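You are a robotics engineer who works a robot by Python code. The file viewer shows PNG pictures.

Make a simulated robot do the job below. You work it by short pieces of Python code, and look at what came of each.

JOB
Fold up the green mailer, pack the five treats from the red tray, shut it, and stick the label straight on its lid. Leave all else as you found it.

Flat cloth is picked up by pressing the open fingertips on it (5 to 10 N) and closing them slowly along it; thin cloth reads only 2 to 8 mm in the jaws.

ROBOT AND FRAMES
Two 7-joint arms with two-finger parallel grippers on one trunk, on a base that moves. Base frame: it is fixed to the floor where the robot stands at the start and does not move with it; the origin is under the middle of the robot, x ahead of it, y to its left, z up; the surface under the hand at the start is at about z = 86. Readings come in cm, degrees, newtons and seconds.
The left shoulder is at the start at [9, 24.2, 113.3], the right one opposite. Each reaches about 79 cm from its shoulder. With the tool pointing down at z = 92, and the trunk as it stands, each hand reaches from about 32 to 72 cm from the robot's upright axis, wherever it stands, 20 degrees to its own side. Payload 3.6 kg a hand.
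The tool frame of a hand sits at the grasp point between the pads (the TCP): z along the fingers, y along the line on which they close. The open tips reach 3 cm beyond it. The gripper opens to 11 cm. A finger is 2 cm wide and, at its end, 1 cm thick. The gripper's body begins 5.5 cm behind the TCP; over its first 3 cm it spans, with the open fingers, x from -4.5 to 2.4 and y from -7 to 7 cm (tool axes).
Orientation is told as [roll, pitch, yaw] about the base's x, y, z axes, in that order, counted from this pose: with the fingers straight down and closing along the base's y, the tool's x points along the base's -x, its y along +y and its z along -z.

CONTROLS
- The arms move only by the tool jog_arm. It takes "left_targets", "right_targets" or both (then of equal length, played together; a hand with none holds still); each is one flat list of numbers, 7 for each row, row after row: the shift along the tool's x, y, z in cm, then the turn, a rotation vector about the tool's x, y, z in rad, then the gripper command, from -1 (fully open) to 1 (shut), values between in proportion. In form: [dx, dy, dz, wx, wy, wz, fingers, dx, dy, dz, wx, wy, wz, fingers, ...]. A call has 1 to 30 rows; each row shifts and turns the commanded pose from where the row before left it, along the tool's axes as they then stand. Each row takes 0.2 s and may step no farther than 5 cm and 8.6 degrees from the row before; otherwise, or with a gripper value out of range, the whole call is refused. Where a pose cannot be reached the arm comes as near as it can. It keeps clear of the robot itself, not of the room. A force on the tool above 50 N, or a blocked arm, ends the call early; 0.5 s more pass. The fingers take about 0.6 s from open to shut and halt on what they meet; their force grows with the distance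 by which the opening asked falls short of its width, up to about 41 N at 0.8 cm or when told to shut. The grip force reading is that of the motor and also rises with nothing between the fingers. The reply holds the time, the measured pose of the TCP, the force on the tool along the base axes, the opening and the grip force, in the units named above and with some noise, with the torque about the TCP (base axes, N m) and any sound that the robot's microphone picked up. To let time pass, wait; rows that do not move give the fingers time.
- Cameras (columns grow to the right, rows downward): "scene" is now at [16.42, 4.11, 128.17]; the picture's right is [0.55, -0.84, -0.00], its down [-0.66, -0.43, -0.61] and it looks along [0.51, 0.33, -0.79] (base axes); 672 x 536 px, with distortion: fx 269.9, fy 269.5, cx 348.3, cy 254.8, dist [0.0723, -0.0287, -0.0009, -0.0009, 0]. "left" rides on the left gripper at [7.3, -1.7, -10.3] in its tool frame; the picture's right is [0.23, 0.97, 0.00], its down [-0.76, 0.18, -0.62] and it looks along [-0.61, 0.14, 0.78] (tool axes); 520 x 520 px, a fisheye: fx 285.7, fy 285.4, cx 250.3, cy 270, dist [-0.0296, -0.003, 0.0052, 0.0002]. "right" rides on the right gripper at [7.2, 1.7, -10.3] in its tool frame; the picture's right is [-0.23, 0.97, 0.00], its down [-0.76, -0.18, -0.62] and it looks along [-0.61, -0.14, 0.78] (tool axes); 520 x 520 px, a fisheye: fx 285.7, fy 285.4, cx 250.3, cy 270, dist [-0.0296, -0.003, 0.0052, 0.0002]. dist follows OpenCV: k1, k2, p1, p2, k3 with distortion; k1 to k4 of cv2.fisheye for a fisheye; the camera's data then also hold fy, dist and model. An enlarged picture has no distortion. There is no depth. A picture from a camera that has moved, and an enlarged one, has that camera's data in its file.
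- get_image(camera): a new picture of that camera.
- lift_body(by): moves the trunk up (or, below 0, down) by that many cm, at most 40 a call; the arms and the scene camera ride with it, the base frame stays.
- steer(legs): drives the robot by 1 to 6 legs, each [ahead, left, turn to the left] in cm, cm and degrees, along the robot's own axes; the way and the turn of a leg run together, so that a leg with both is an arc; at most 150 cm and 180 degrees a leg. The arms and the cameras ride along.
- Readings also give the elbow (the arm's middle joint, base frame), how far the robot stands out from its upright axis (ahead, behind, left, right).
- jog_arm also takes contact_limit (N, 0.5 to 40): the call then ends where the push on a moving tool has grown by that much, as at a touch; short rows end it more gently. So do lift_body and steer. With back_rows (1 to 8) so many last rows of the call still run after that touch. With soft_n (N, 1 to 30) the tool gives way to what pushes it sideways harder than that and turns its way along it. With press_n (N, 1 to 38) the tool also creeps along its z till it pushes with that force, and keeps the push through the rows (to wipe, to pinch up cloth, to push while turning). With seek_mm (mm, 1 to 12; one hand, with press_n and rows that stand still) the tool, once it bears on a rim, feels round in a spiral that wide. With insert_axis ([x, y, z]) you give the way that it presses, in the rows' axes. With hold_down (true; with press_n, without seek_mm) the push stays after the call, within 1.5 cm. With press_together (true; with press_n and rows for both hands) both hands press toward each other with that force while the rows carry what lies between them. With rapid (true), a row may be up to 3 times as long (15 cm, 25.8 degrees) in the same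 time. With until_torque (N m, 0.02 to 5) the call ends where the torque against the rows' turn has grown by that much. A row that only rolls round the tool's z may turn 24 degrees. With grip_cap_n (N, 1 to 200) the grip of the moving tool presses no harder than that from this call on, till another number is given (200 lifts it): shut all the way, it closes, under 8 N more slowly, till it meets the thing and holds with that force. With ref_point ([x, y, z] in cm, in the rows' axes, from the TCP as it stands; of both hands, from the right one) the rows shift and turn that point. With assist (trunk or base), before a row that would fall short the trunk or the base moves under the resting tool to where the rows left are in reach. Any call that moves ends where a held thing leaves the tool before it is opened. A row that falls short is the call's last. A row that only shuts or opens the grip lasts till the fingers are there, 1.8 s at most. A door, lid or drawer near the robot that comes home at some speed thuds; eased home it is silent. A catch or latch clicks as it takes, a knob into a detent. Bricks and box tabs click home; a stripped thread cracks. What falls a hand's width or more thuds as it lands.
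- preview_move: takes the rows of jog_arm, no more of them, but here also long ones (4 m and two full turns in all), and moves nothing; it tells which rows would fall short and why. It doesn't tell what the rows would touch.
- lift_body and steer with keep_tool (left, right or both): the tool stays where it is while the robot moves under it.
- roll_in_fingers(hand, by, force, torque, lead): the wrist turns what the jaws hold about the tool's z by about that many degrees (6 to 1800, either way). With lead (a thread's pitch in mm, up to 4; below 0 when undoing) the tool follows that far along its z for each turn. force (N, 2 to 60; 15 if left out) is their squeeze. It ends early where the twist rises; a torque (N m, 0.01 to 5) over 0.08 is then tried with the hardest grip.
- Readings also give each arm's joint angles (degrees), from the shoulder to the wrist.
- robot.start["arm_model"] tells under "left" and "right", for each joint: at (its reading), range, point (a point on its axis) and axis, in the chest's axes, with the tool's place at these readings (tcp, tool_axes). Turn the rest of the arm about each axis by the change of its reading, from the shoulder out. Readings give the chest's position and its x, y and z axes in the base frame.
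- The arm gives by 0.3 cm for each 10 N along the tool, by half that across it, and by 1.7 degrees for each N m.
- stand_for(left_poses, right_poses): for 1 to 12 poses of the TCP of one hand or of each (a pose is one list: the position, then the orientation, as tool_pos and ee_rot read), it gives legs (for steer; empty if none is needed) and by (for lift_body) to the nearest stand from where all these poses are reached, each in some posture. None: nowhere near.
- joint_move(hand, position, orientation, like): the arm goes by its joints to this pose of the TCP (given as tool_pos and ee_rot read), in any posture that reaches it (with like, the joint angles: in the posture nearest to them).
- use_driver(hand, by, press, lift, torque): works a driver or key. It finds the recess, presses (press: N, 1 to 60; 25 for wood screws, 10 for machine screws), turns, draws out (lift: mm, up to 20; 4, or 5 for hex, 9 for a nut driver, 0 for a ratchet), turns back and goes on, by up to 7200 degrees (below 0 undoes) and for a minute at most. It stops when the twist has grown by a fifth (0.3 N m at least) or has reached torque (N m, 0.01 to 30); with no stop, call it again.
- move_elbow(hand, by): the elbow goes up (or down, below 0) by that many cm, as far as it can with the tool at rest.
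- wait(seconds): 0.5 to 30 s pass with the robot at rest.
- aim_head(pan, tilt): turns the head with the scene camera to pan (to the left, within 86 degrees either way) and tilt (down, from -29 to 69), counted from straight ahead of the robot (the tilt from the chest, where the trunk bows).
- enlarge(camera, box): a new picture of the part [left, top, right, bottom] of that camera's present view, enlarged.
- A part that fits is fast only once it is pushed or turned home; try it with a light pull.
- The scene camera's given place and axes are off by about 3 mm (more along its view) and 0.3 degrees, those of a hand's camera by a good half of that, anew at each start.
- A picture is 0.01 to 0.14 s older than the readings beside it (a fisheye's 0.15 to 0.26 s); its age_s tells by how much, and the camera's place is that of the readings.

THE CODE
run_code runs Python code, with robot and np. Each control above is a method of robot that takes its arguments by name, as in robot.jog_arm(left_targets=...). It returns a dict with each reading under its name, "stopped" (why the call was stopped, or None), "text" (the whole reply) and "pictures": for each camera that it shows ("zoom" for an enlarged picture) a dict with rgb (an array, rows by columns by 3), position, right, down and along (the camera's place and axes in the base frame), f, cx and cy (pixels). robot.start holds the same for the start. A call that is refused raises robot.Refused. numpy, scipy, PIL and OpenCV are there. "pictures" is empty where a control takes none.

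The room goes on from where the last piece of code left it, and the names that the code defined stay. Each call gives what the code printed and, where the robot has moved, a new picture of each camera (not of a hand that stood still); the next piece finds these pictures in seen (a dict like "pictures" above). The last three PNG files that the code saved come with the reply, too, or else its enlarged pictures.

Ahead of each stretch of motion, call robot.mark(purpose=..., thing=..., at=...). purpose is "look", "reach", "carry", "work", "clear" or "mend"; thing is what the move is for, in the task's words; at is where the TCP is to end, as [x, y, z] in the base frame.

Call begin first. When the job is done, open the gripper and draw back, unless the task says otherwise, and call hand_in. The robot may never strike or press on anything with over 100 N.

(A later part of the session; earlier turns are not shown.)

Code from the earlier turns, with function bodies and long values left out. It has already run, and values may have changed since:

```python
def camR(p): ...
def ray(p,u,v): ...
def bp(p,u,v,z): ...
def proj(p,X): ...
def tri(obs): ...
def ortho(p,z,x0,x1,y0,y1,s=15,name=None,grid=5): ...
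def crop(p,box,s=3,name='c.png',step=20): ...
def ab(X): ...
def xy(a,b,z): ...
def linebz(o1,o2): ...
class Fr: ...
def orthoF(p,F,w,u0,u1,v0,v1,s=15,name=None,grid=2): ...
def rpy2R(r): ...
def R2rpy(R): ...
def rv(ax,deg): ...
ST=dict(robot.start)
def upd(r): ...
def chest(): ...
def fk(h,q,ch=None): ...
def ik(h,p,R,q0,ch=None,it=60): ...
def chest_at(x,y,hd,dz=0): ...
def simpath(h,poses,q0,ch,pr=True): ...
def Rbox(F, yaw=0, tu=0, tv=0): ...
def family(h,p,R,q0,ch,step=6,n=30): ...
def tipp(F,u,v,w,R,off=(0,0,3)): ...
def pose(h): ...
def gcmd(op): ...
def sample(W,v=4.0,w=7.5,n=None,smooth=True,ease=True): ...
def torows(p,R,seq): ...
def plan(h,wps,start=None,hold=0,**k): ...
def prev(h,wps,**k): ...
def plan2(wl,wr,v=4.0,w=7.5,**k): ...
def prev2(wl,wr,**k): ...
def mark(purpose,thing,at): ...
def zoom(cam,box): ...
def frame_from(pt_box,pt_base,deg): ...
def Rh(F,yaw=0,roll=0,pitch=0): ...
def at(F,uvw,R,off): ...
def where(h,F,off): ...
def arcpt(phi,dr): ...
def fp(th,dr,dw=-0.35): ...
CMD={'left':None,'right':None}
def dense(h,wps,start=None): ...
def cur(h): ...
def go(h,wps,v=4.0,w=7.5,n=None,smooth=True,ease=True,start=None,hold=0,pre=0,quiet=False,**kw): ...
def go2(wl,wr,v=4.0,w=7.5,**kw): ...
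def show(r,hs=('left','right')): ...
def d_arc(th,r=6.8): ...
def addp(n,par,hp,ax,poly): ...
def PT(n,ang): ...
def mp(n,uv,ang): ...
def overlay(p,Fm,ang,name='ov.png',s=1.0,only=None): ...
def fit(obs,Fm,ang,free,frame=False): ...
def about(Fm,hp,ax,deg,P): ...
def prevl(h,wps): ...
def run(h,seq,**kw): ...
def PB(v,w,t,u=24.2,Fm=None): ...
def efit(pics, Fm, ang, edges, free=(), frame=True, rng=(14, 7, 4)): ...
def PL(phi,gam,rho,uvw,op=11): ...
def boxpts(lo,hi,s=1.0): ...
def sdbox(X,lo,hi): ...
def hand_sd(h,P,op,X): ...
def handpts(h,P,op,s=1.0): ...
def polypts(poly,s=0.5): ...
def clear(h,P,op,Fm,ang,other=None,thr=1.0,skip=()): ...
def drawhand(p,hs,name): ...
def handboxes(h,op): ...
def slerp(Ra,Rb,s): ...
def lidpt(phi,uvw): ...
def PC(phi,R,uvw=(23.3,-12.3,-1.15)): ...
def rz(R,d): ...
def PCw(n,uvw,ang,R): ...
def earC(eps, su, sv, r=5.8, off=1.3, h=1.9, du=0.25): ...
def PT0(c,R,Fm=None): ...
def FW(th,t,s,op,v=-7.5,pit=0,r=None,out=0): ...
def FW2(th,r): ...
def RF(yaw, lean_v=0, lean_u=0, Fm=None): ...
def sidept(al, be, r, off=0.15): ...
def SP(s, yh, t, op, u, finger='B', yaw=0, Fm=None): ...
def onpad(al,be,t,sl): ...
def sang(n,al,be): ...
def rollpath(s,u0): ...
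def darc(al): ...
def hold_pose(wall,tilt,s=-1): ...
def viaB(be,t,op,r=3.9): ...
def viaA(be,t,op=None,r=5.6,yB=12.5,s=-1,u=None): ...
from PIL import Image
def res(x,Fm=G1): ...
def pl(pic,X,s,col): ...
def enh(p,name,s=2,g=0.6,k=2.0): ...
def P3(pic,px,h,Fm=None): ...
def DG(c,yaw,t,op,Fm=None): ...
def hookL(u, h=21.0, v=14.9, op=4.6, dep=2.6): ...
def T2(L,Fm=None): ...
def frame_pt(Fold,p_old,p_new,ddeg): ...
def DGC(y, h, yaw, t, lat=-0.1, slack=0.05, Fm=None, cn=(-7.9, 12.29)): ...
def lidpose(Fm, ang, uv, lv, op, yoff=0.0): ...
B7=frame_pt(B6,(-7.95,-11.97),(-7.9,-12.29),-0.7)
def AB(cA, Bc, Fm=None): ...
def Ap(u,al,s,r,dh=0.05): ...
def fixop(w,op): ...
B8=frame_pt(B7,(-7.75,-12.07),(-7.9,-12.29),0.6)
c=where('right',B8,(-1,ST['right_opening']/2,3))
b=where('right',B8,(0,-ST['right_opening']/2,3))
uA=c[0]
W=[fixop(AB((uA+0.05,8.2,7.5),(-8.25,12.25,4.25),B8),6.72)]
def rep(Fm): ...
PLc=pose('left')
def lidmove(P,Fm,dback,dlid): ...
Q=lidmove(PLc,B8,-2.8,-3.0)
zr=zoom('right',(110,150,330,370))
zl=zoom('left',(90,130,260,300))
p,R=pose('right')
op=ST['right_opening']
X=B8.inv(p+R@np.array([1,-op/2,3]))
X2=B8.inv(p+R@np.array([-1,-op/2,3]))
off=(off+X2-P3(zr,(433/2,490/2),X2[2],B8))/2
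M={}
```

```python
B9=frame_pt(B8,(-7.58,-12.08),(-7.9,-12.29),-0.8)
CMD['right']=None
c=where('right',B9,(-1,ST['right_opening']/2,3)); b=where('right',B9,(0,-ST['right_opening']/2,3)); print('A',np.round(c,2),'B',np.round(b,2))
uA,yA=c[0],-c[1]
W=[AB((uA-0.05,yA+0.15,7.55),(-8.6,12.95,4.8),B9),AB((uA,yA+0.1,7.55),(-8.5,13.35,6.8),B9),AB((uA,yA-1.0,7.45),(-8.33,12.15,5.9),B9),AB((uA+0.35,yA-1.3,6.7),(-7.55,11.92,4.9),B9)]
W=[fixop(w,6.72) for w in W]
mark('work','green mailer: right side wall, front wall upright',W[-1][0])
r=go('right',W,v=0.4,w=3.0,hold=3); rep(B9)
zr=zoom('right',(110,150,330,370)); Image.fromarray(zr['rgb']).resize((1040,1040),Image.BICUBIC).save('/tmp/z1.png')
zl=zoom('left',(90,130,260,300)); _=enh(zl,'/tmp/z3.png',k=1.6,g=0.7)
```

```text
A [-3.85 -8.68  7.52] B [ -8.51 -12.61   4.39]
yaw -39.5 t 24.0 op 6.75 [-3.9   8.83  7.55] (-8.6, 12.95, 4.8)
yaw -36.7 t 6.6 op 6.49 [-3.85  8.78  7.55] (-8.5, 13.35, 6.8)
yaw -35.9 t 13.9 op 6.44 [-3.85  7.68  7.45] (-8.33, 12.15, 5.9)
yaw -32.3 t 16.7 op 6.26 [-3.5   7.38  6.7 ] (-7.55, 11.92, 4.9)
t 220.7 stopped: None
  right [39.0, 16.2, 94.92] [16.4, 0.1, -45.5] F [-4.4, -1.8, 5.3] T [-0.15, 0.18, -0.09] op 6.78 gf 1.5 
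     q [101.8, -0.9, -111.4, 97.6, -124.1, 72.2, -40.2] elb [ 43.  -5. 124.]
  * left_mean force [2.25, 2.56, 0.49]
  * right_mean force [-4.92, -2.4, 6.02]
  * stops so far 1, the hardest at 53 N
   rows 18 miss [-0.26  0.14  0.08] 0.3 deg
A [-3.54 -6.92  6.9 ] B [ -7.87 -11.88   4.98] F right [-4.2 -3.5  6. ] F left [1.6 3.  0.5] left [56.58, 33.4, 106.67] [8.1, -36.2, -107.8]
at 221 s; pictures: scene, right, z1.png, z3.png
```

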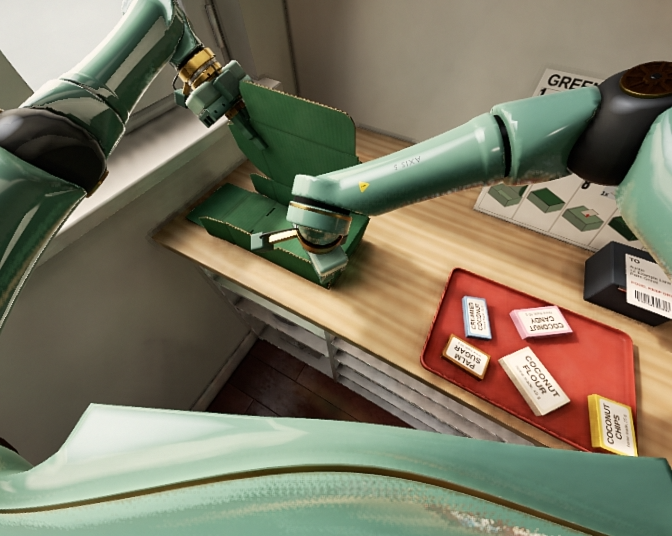

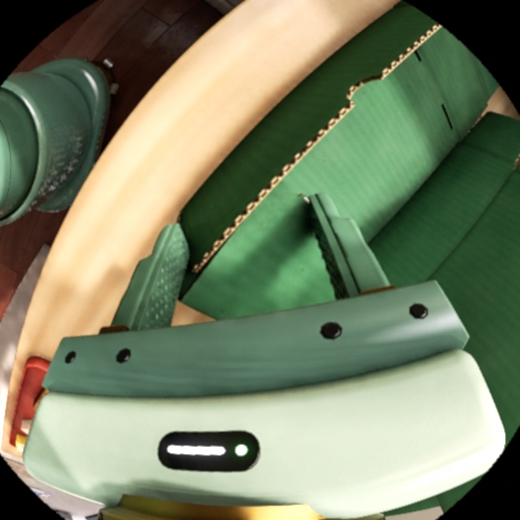

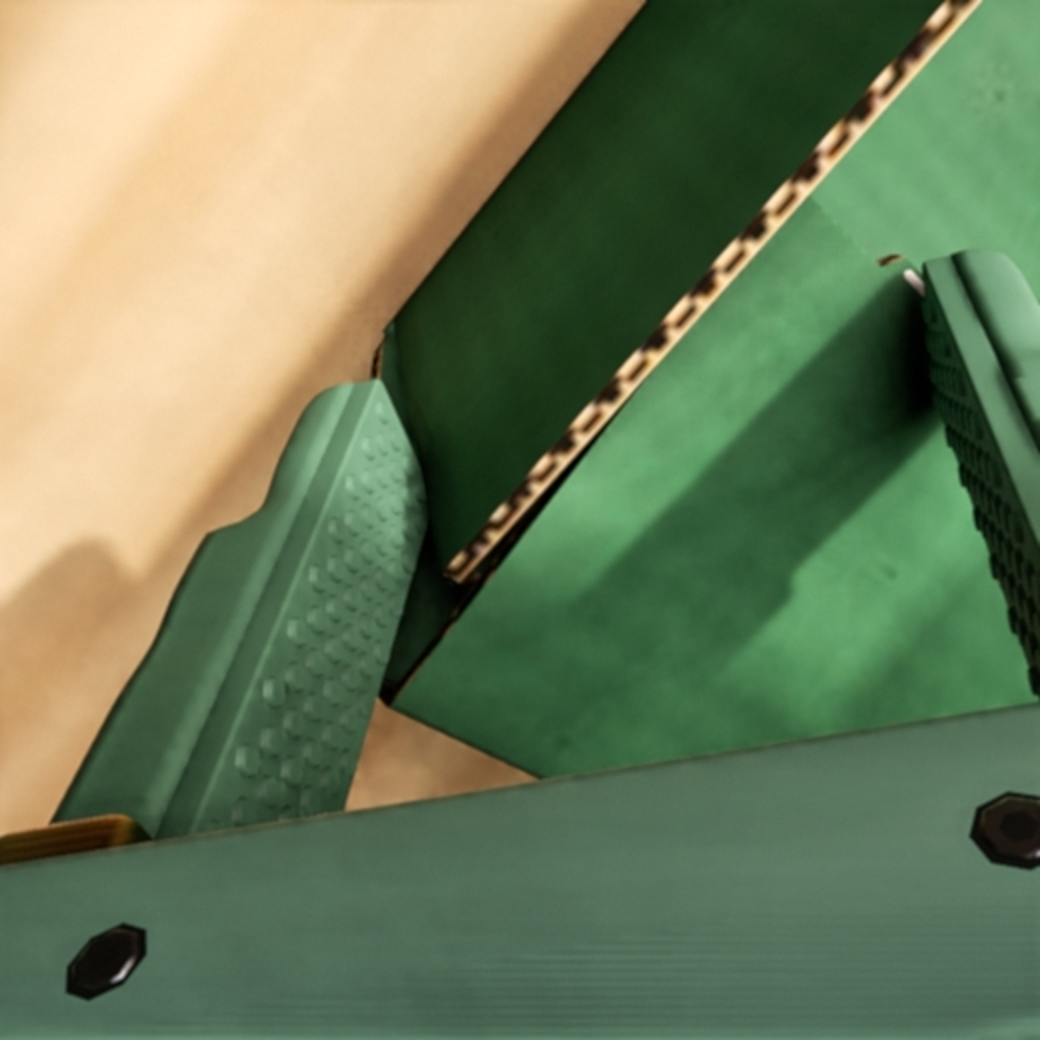

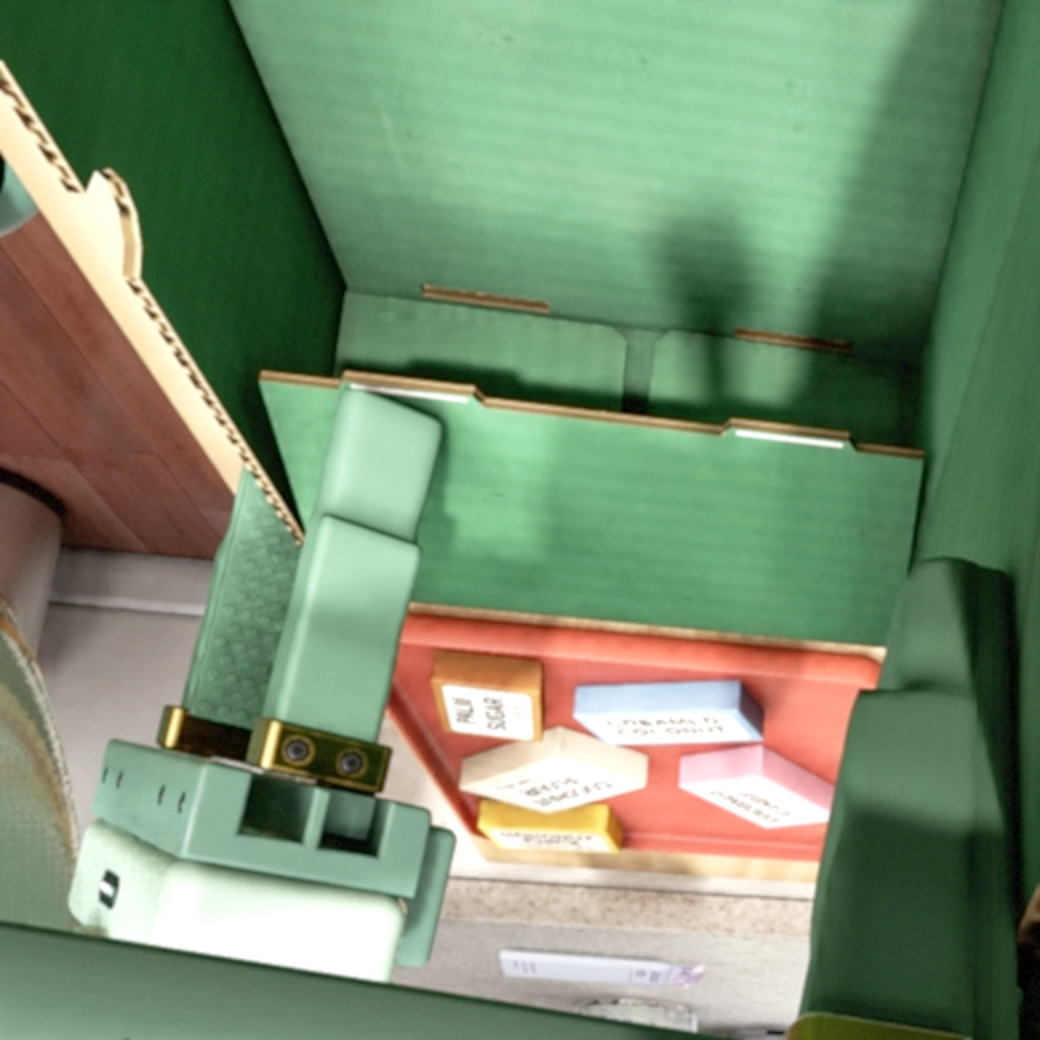

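```python
p,R=pose('right'); op=ST['right_opening']
X=B9.inv(p+R@np.array([1,-op/2,3])); off=X-P3(zr,(379/2,379/2),X[2],B9); print('cam offset',np.round(off,2))
X=B9.inv(p+R@np.array([1,op/2,3])); print('A offset',np.round(X-P3(zr,(921/2,263/2),X[2],B9),2),'A front tip',np.round(X,2))
off=np.array([0.2,0.22,0])
for nm,px,h in[('front top outer',(446,575),7.65),('apex F',(393,706),8.55),('bottom corner',(384,330),0.2),('front top far',(946,0),7.65),('apex far',(538,777),8.55),('end F',(812,196),6.5),('tab',(902,255),6.4)]:
    M[nm]=P3(zr,(px[0]/2,px[1]/2),h,B9)+off; print(nm,np.round(M[nm],2))
print('B back tip',np.round(B9.inv(p+R@np.array([-1,-op/2,3])),2))
zs=zoom('scene',(270,200,390,320)); Image.fromarray(zs['rgb']).save('/tmp/z2.png')
z4=zoom('scene',(330,190,400,260)); Image.fromarray(z4['rgb']).save('/tmp/z3.png')
```

```text
cam offset [0.25 0.44 0.  ]
A offset [0.13 0.29 0.  ] A front tip [-5.23 -5.85  6.9 ]
front top outer [ -7.52 -12.28   7.65]
apex F [ -7.36 -13.64   8.55]
bottom corner [ -7.72 -12.34   0.2 ]
front top far [-7.59 -4.1   7.65]
apex far [ -5.13 -13.66   8.55]
end F [-6.65 -6.25  6.5 ]
tab [-5.12 -5.97  6.4 ]
B back tip [ -7.03 -12.41   4.98]
at 221 s; pictures: z2.png, z3.png
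```

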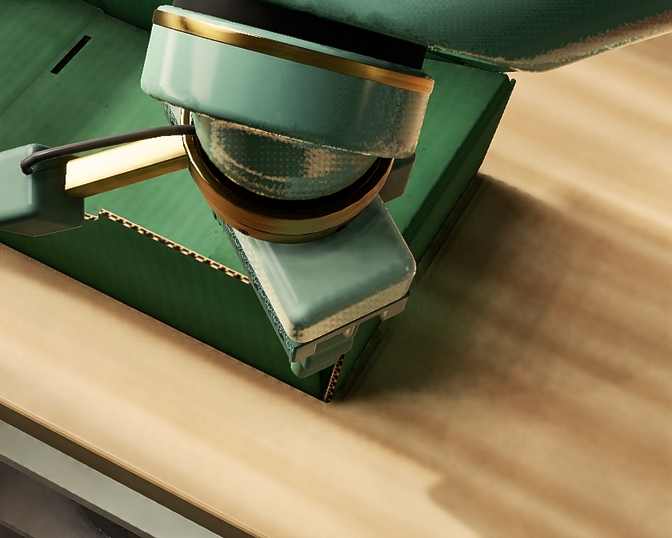

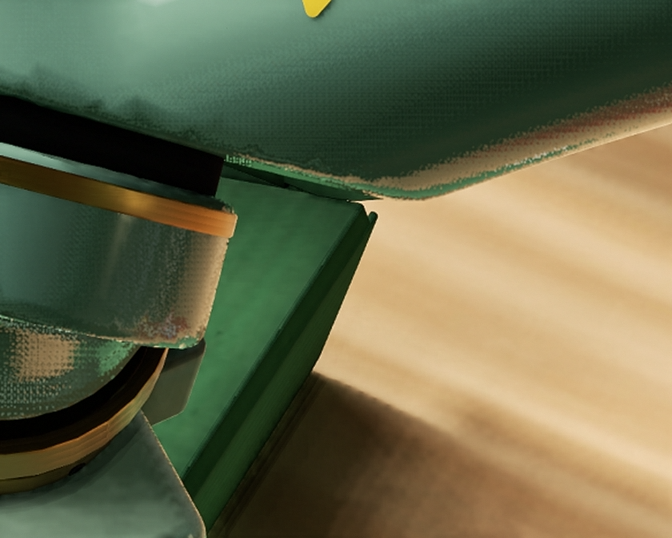

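```python
o=B9(np.array([0.3,0.0,0])); B10=Fr(o[0],o[1],B9.deg)
CMD['right']=None
c=where('right',B10,(-1,ST['right_opening']/2,3)); b=where('right',B10,(-1,-ST['right_opening']/2,3)); print('A',np.round(c,2),'Bb',np.round(b,2), np.round(Ap(0,79.5,14.5,6.3),2))
def ABb(cA,Bb,Fm):
    a=np.arctan2(cA[0]-Bb[0],Bb[1]-cA[1]); dist=np.hypot(cA[0]-Bb[0],Bb[1]-cA[1]); t=np.degrees(np.arctan2(cA[2]-Bb[2],dist)); op=np.hypot(dist,cA[2]-Bb[2])
    print('yaw %.1f t %.1f op %.2f'%(-np.degrees(a),t,op),np.round(cA,2),Bb); return DG(cA,-np.degrees(a),t,op,Fm)
def fixA(w,op):
    p,R,o=w; return (p-R@np.array([0,(op-o)/2,0]),R,op)
uA=c[0]
W=[ABb(Ap(uA,80,16,6.3),(-8.15,11.9,5.3),B10),ABb(Ap(uA,84,22,6.3),(-8.15,11.55,5.3),B10)]
W=[fixA(w,6.72) for w in W]
mark('work','green mailer: right side wall',W[-1][0])
r=go('right',W,v=0.3,w=2.0,hold=3); rep(B10); print('Bb',np.round(where('right',B10,(-1,-ST['right_opening']/2,3)),2))
zr=zoom('right',(110,150,330,370)); Image.fromarray(zr['rgb']).resize((1040,1040),Image.BICUBIC).save('/tmp/z1.png')
zl=zoom('left',(90,130,260,300)); _=enh(zl,'/tmp/z3.png',k=1.6,g=0.7)
zs=zoom('scene',(270,200,390,320)); Image.fromarray(zs['rgb']).save('/tmp/z2.png')
```

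```text
A [-3.84 -6.92  6.9 ] Bb [ -7.33 -12.41   4.98] [0.   6.96 6.88]
yaw -40.9 t 12.2 op 6.73 [-3.84  6.92  6.72] (-8.15, 11.9, 5.3)
yaw -40.7 t 7.1 op 6.65 [-3.84  6.55  6.13] (-8.15, 11.55, 5.3)
t 223.4 stopped: None
  right [39.31, 17.35, 94.89] [7.6, -0.4, -53.6] F [-4.6, -5.2, 3.9] T [-0.15, -0.05, 0.0] op 6.82 gf 3.2 
     q [100.8, -6.1, -110.0, 86.5, -114.5, 79.5, -45.1] elb [ 41.  -2. 123.]
  * left_mean force [3.84, 4.77, 1.25]
  * right_mean force [-3.43, -6.61, 4.43]
  * stops so far 1, the hardest at 53 N
   rows 13 miss [0.19 0.   0.1 ] 0.7 deg
A [-3.61 -6.44  6.27] B [ -8.76 -10.94   5.37] F right [-1.8 -7.2  4.4] F left [2.7 5.5 1.2] left [56.51, 33.37, 106.65] [8.2, -36.3, -108.3]
Bb [ -7.99 -11.59   5.37]
at 223 s; pictures: scene, right, z1.png, z3.png, z2.png
```

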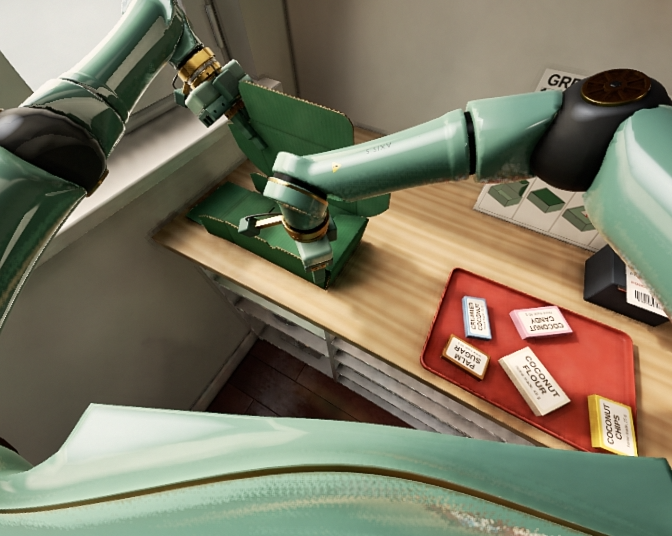

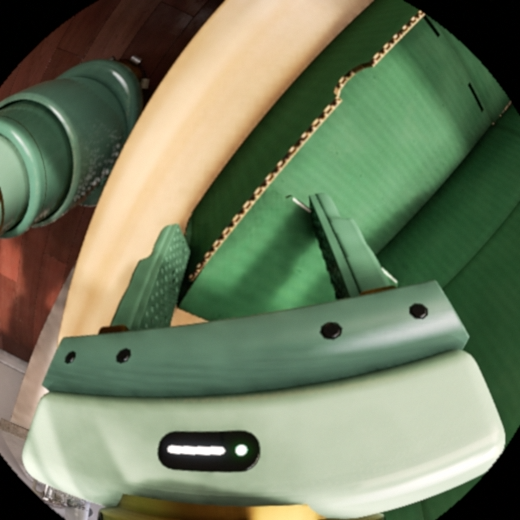

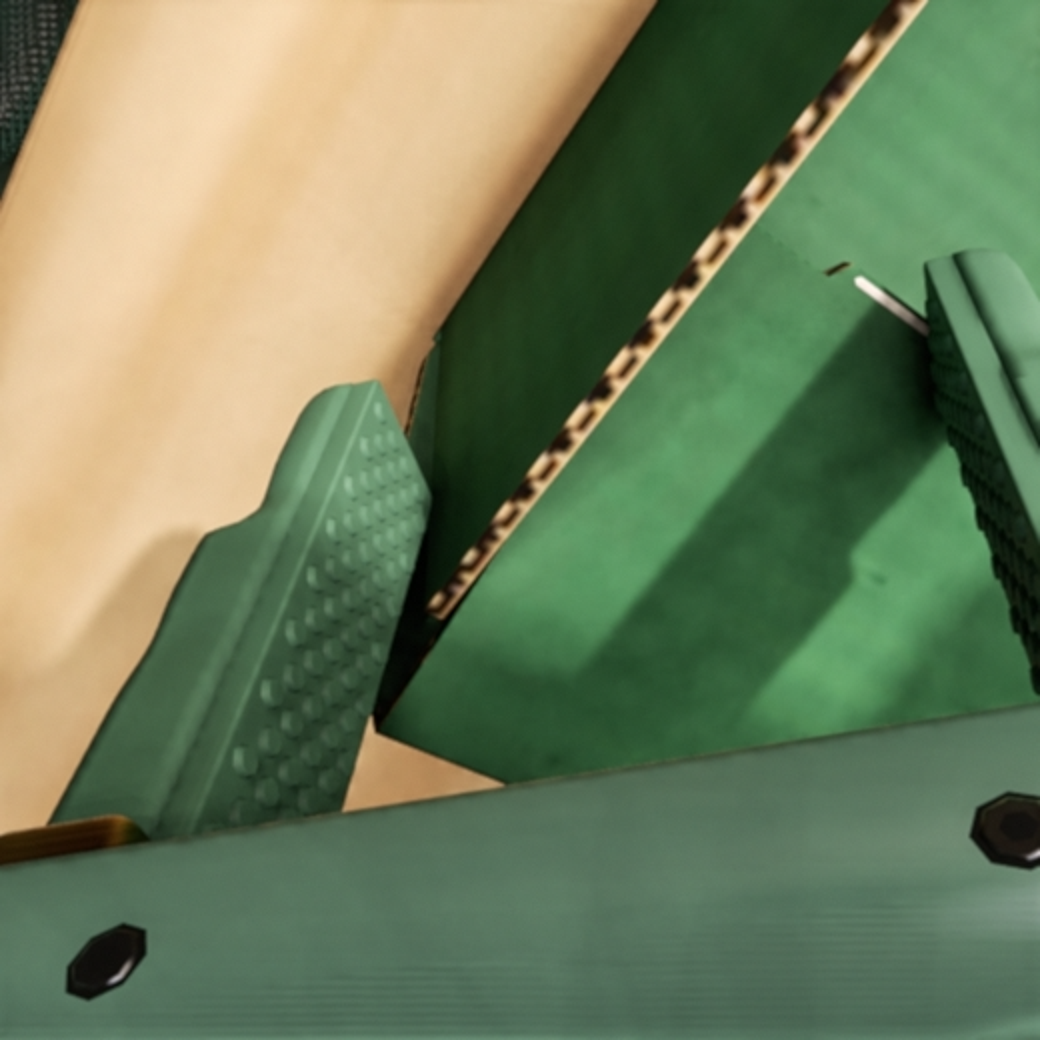

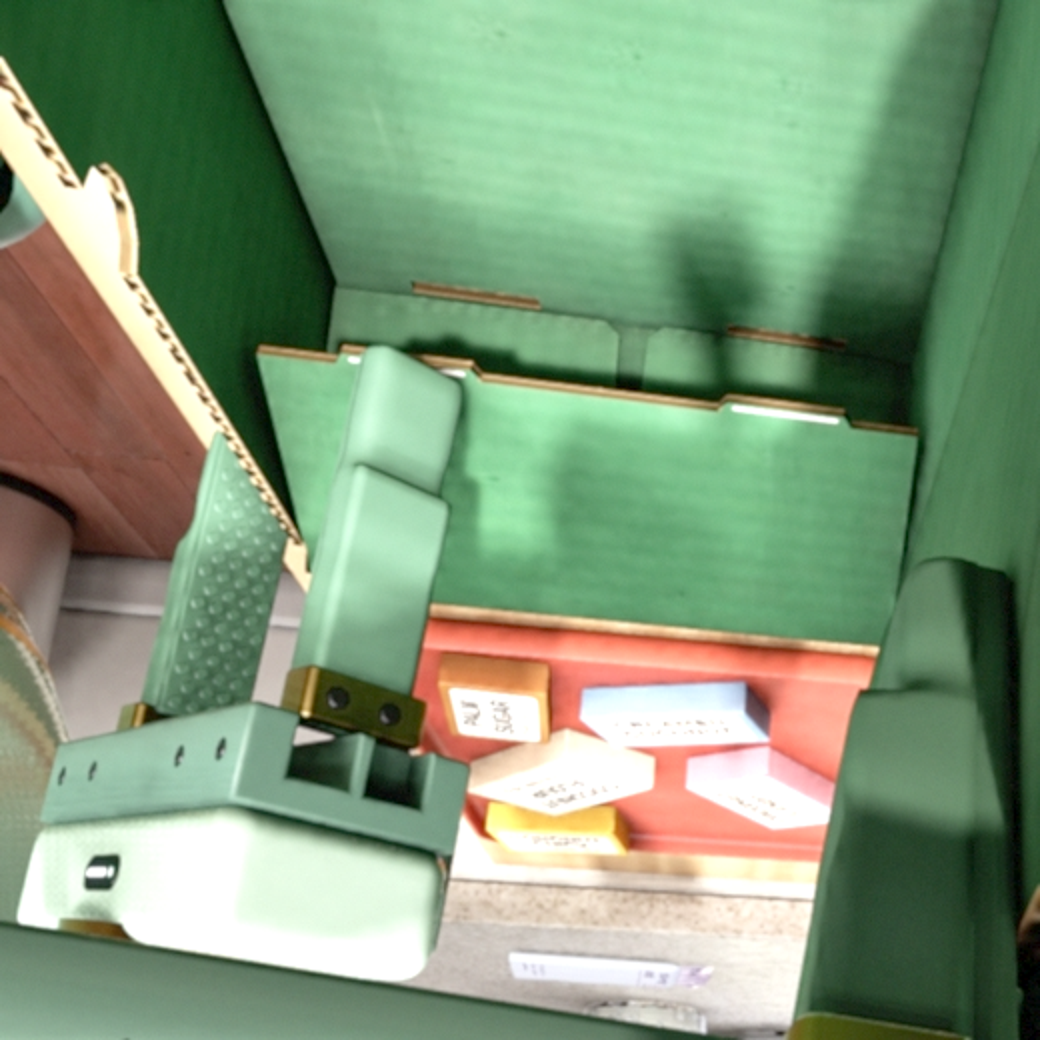

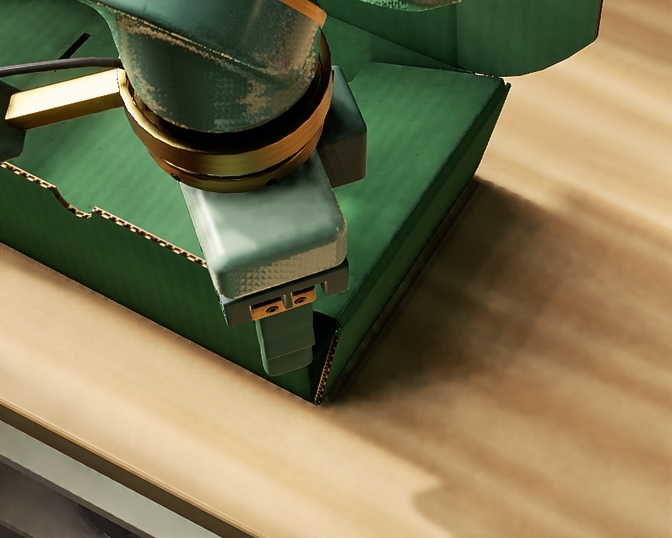

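```python
off=np.array([0.2,0.28,0])
for nm,px,h in[('front top outer',(426,608),7.65),('apex F',(377,731),8.5),('bottom corner',(434,345),0.2),('front top far',(892,0),7.65),('apex far',(508,783),8.5),('end F',(757,222),5.95),('tab',(849,262),5.85)]:
    M[nm]=P3(zr,(px[0]/2,px[1]/2),h,B10)+off; print(nm,np.round(M[nm],2))
print('scene FR bottom',np.round(P3(zs,(319,404),0.1,B10),2),'BR bottom',np.round(P3(zs,(476,176),0.1,B10),2),'outer top B',np.round(P3(zs,(511,84),8.0,B10),2),'outer top F',np.round(P3(zs,(341,331),8.0,B10),2))
z4=zoom('scene',(330,195,372,228)); _=enh(z4,'/tmp/z3.png',k=1.8,g=0.7)
z5=zoom('scene',(315,248,345,278)); _=enh(z5,'/tmp/z2.png',k=2.2,g=0.7,s=1.5)
```

```text
front top outer [ -8.09 -11.67   7.65]
apex F [ -7.96 -13.07   8.5 ]
bottom corner [ -8.25 -11.77   0.2 ]
front top far [-7.93 -3.13  7.65]
apex far [ -6.05 -13.1    8.5 ]
end F [-7.02 -5.81  5.95]
tab [-5.7  -5.58  5.85]
scene FR bottom [ -7.78 -11.95   0.1 ] BR bottom [  7.79 -12.31   0.1 ] outer top B [  7.81 -13.81   8.  ] outer top F [ -7.78 -13.61   8.  ]
at 223 s; pictures: z3.png, z2.png
```

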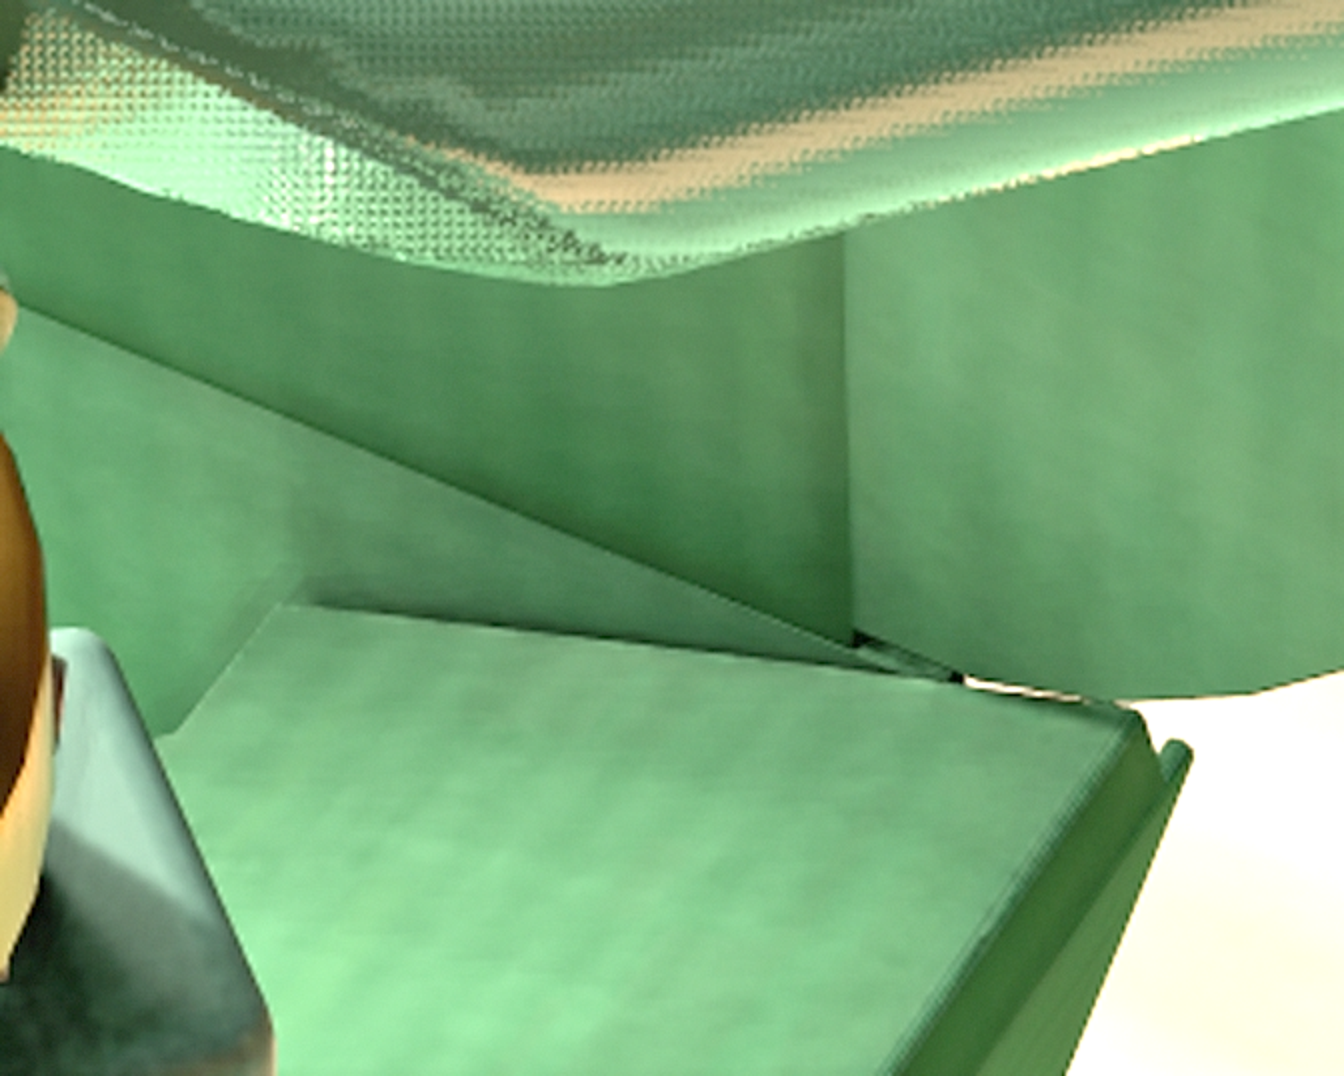

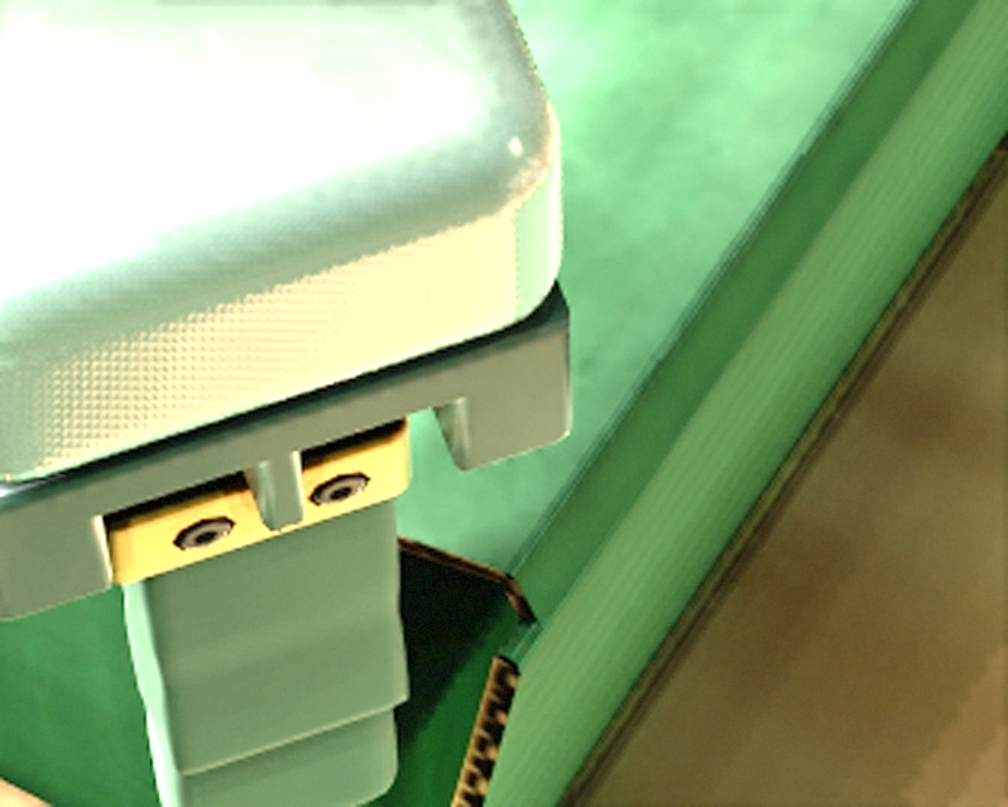

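```python
B11=frame_pt(B10,(-8.05,-11.93),(-7.9,-12.29),-0.9)
CMD['right']=None
c=where('right',B11,(-1,ST['right_opening']/2,3)); print('A',np.round(c,2)); uA=c[0]; yA=-c[1]; hA=c[2]
W=[DG((uA,yA+0.25,hA),-41,7,8.1,B11),DG((uA,yA+0.3,hA),-30,6,9.3,B11),DG((uA,yA+0.3,hA),-13,5,8.3,B11),DG((uA,yA+0.3,hA),-6,4,7.15,B11),DG((uA,yA+0.05,5.65),-4,2,6.15,B11)]
for w in W: print(np.round(B11.inv(w[0]+w[1]@np.array([1,-w[2]/2,3])),2),np.round(B11.inv(w[0]+w[1]@np.array([-1,-w[2]/2,3])),2))
mark('work','green mailer: right side wall',W[-1][0])
r=go('right',W,v=0.35,w=3.6,hold=3); rep(B11)
zr=zoom('right',(110,60,400,350)); Image.fromarray(zr['rgb']).resize((1040,1040),Image.BICUBIC).save('/tmp/z1.png')
zl=zoom('left',(90,130,260,300)); _=enh(zl,'/tmp/z3.png',k=1.6,g=0.7)
zs=zoom('scene',(270,200,390,320)); Image.fromarray(zs['rgb']).save('/tmp/z2.png')
```

```text
A [-3.55 -6.74  6.27]
[-10.33 -11.74   5.29] [ -8.82 -13.05   5.29]
[ -9.91 -14.05   5.3 ] [ -8.17 -15.05   5.3 ]
[ -7.36 -14.64   5.55] [ -5.41 -15.09   5.55]
[ -6.28 -13.92   5.78] [ -4.29 -14.13   5.78]
[ -5.97 -12.78   5.44] [ -3.98 -12.92   5.44]
t 227.7 stopped: None
  right [40.87, 15.66, 94.72] [1.9, 0.2, -18.3] F [-7.2, -13.6, 9.5] T [-0.09, -0.02, -0.08] op 6.37 gf 8.6 
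     q [102.0, -5.0, -112.3, 81.7, -103.9, 78.8, -89.7] elb [ 41.  -3. 124.]
  * left_mean force [7.56, 9.25, 1.81]
  * right_mean force [-7.23, -14.34, 10.43]
  * stops so far 1, the hardest at 53 N
   rows 21 miss [-0.14 -0.35  0.08] 0.3 deg
A [-3.58 -7.06  5.72] B [ -5.06 -13.33   5.52] F right [ -3.5 -15.7  10.4] F left [ 5.1 10.8  1.8] left [56.59, 33.75, 106.86] [8.6, -35.7, -108.0]
at 228 s; pictures: scene, right, z1.png, z3.png, z2.png
```

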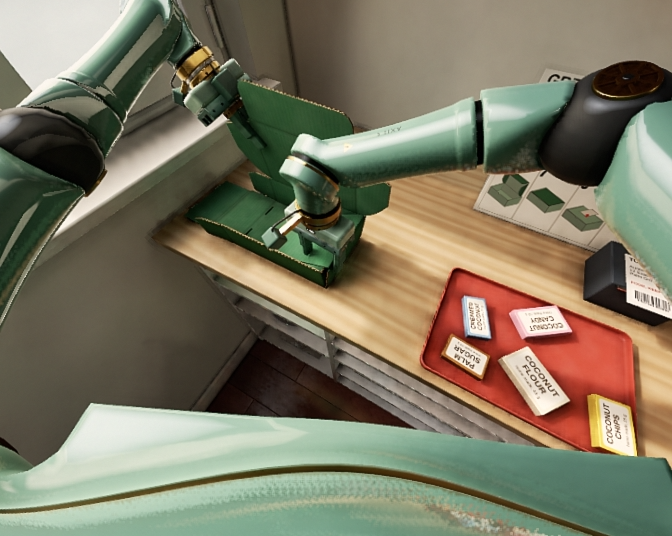

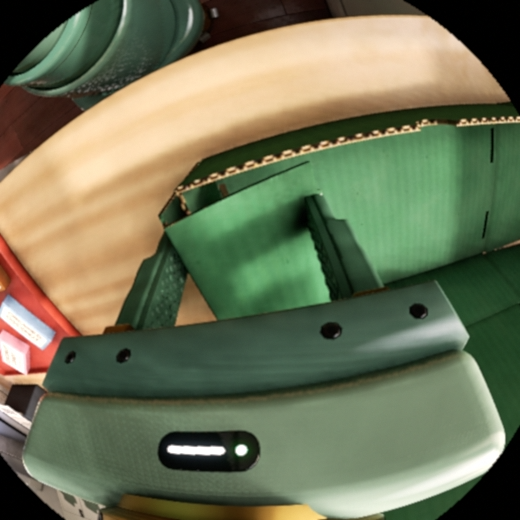

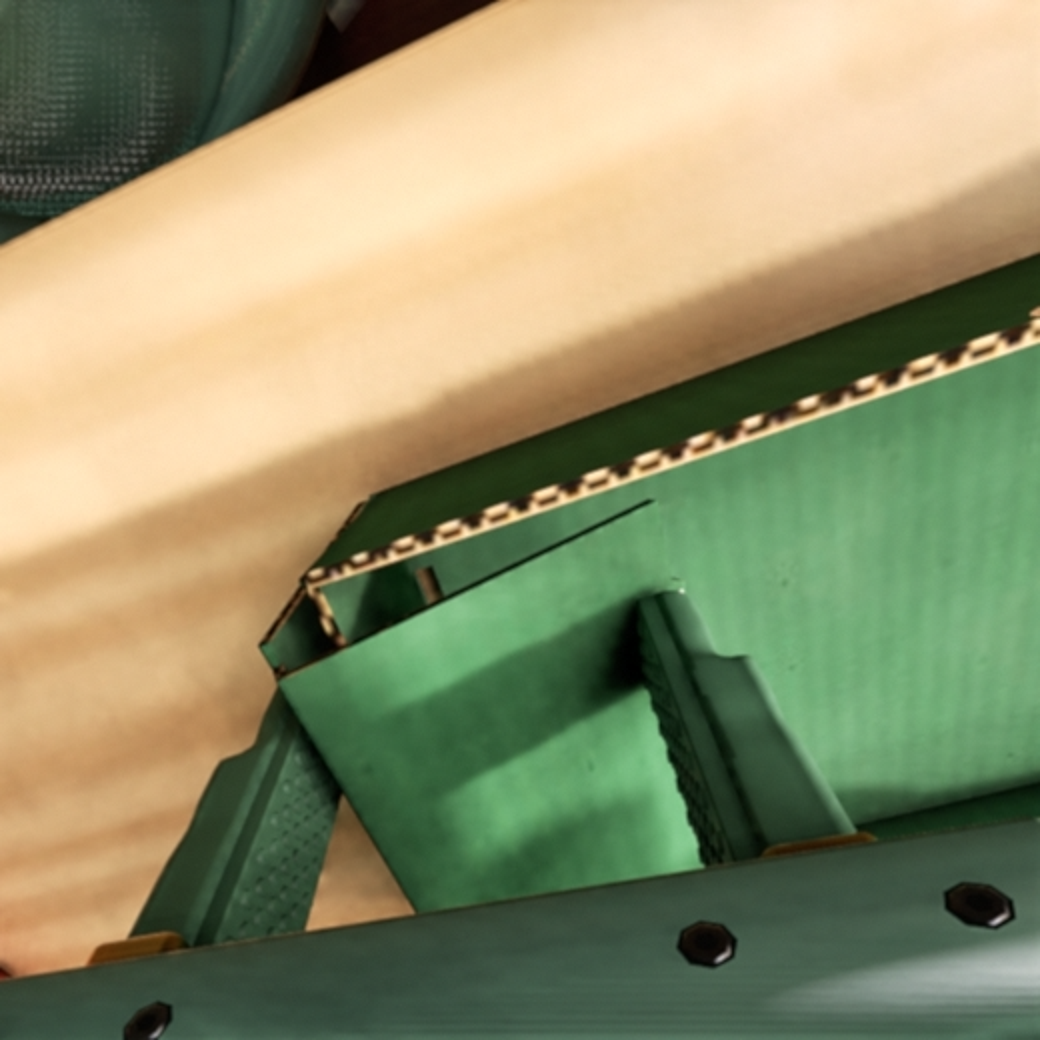

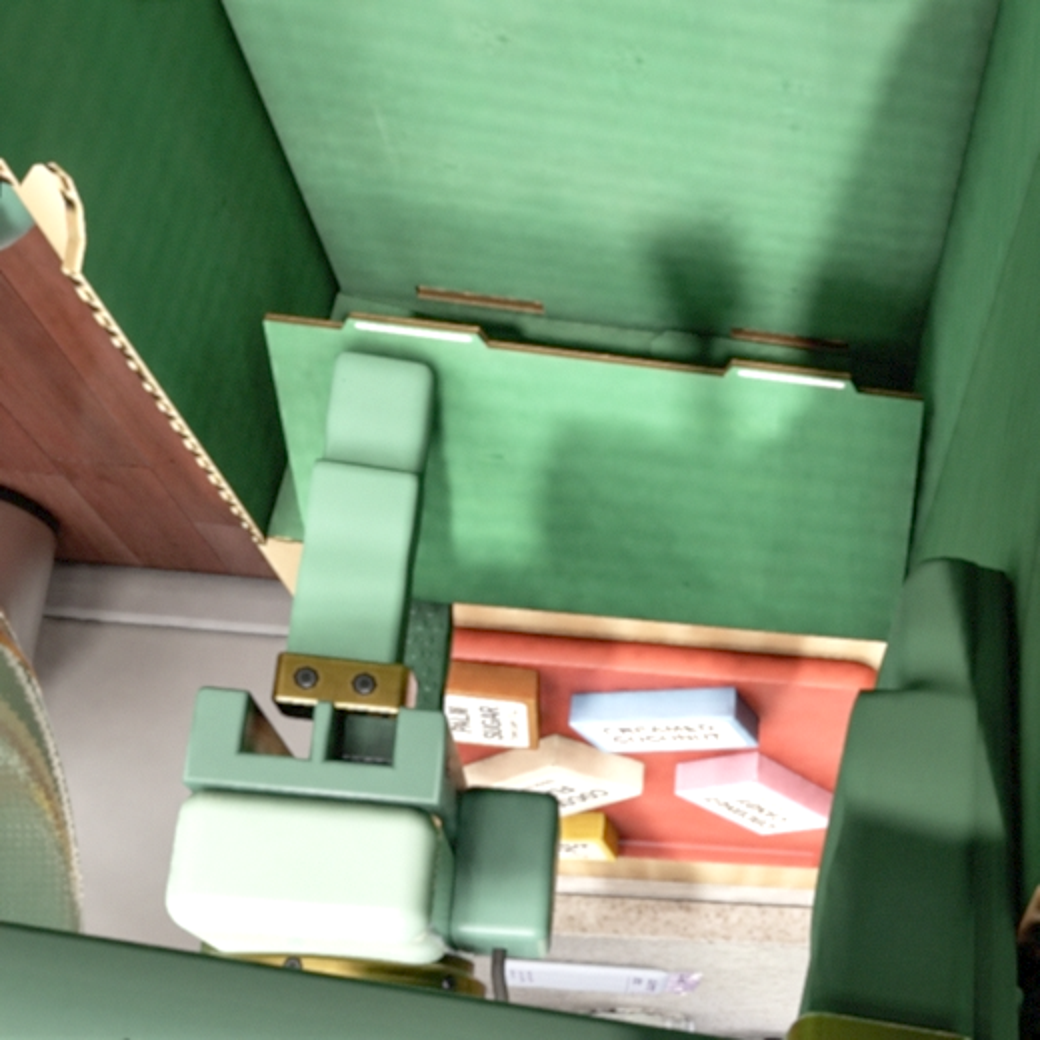

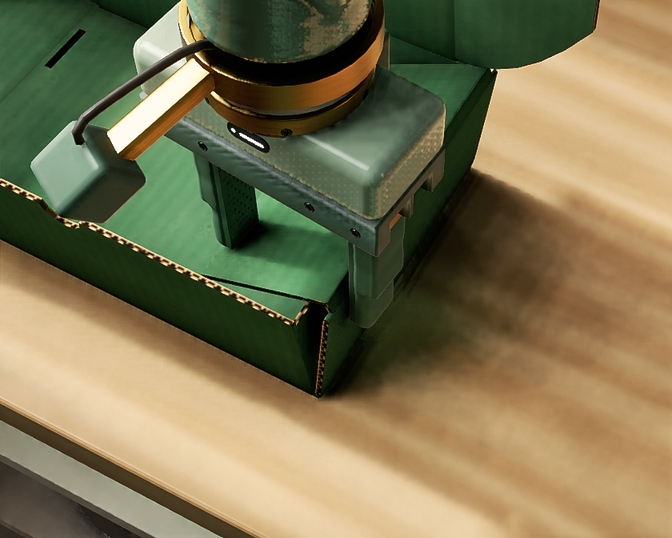

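```python
zr2=zoom('right',(150,150,330,270)); _=enh(zr2,'/tmp/z1.png',k=1.8,g=0.7,s=2.2)
zs2=zoom('scene',(300,240,345,280)); _=enh(zs2,'/tmp/z2.png',k=2.2,g=0.7,s=1.6)
zl2=zoom('left',(120,165,200,245)); _=enh(zl2,'/tmp/z3.png',k=1.8,g=0.7)
print(zr2['rgb'].shape,zs2['rgb'].shape)
```

```text
(520, 520, 3) (538, 672, 3)
at 228 s; pictures: z1.png, z2.png, z3.png
```

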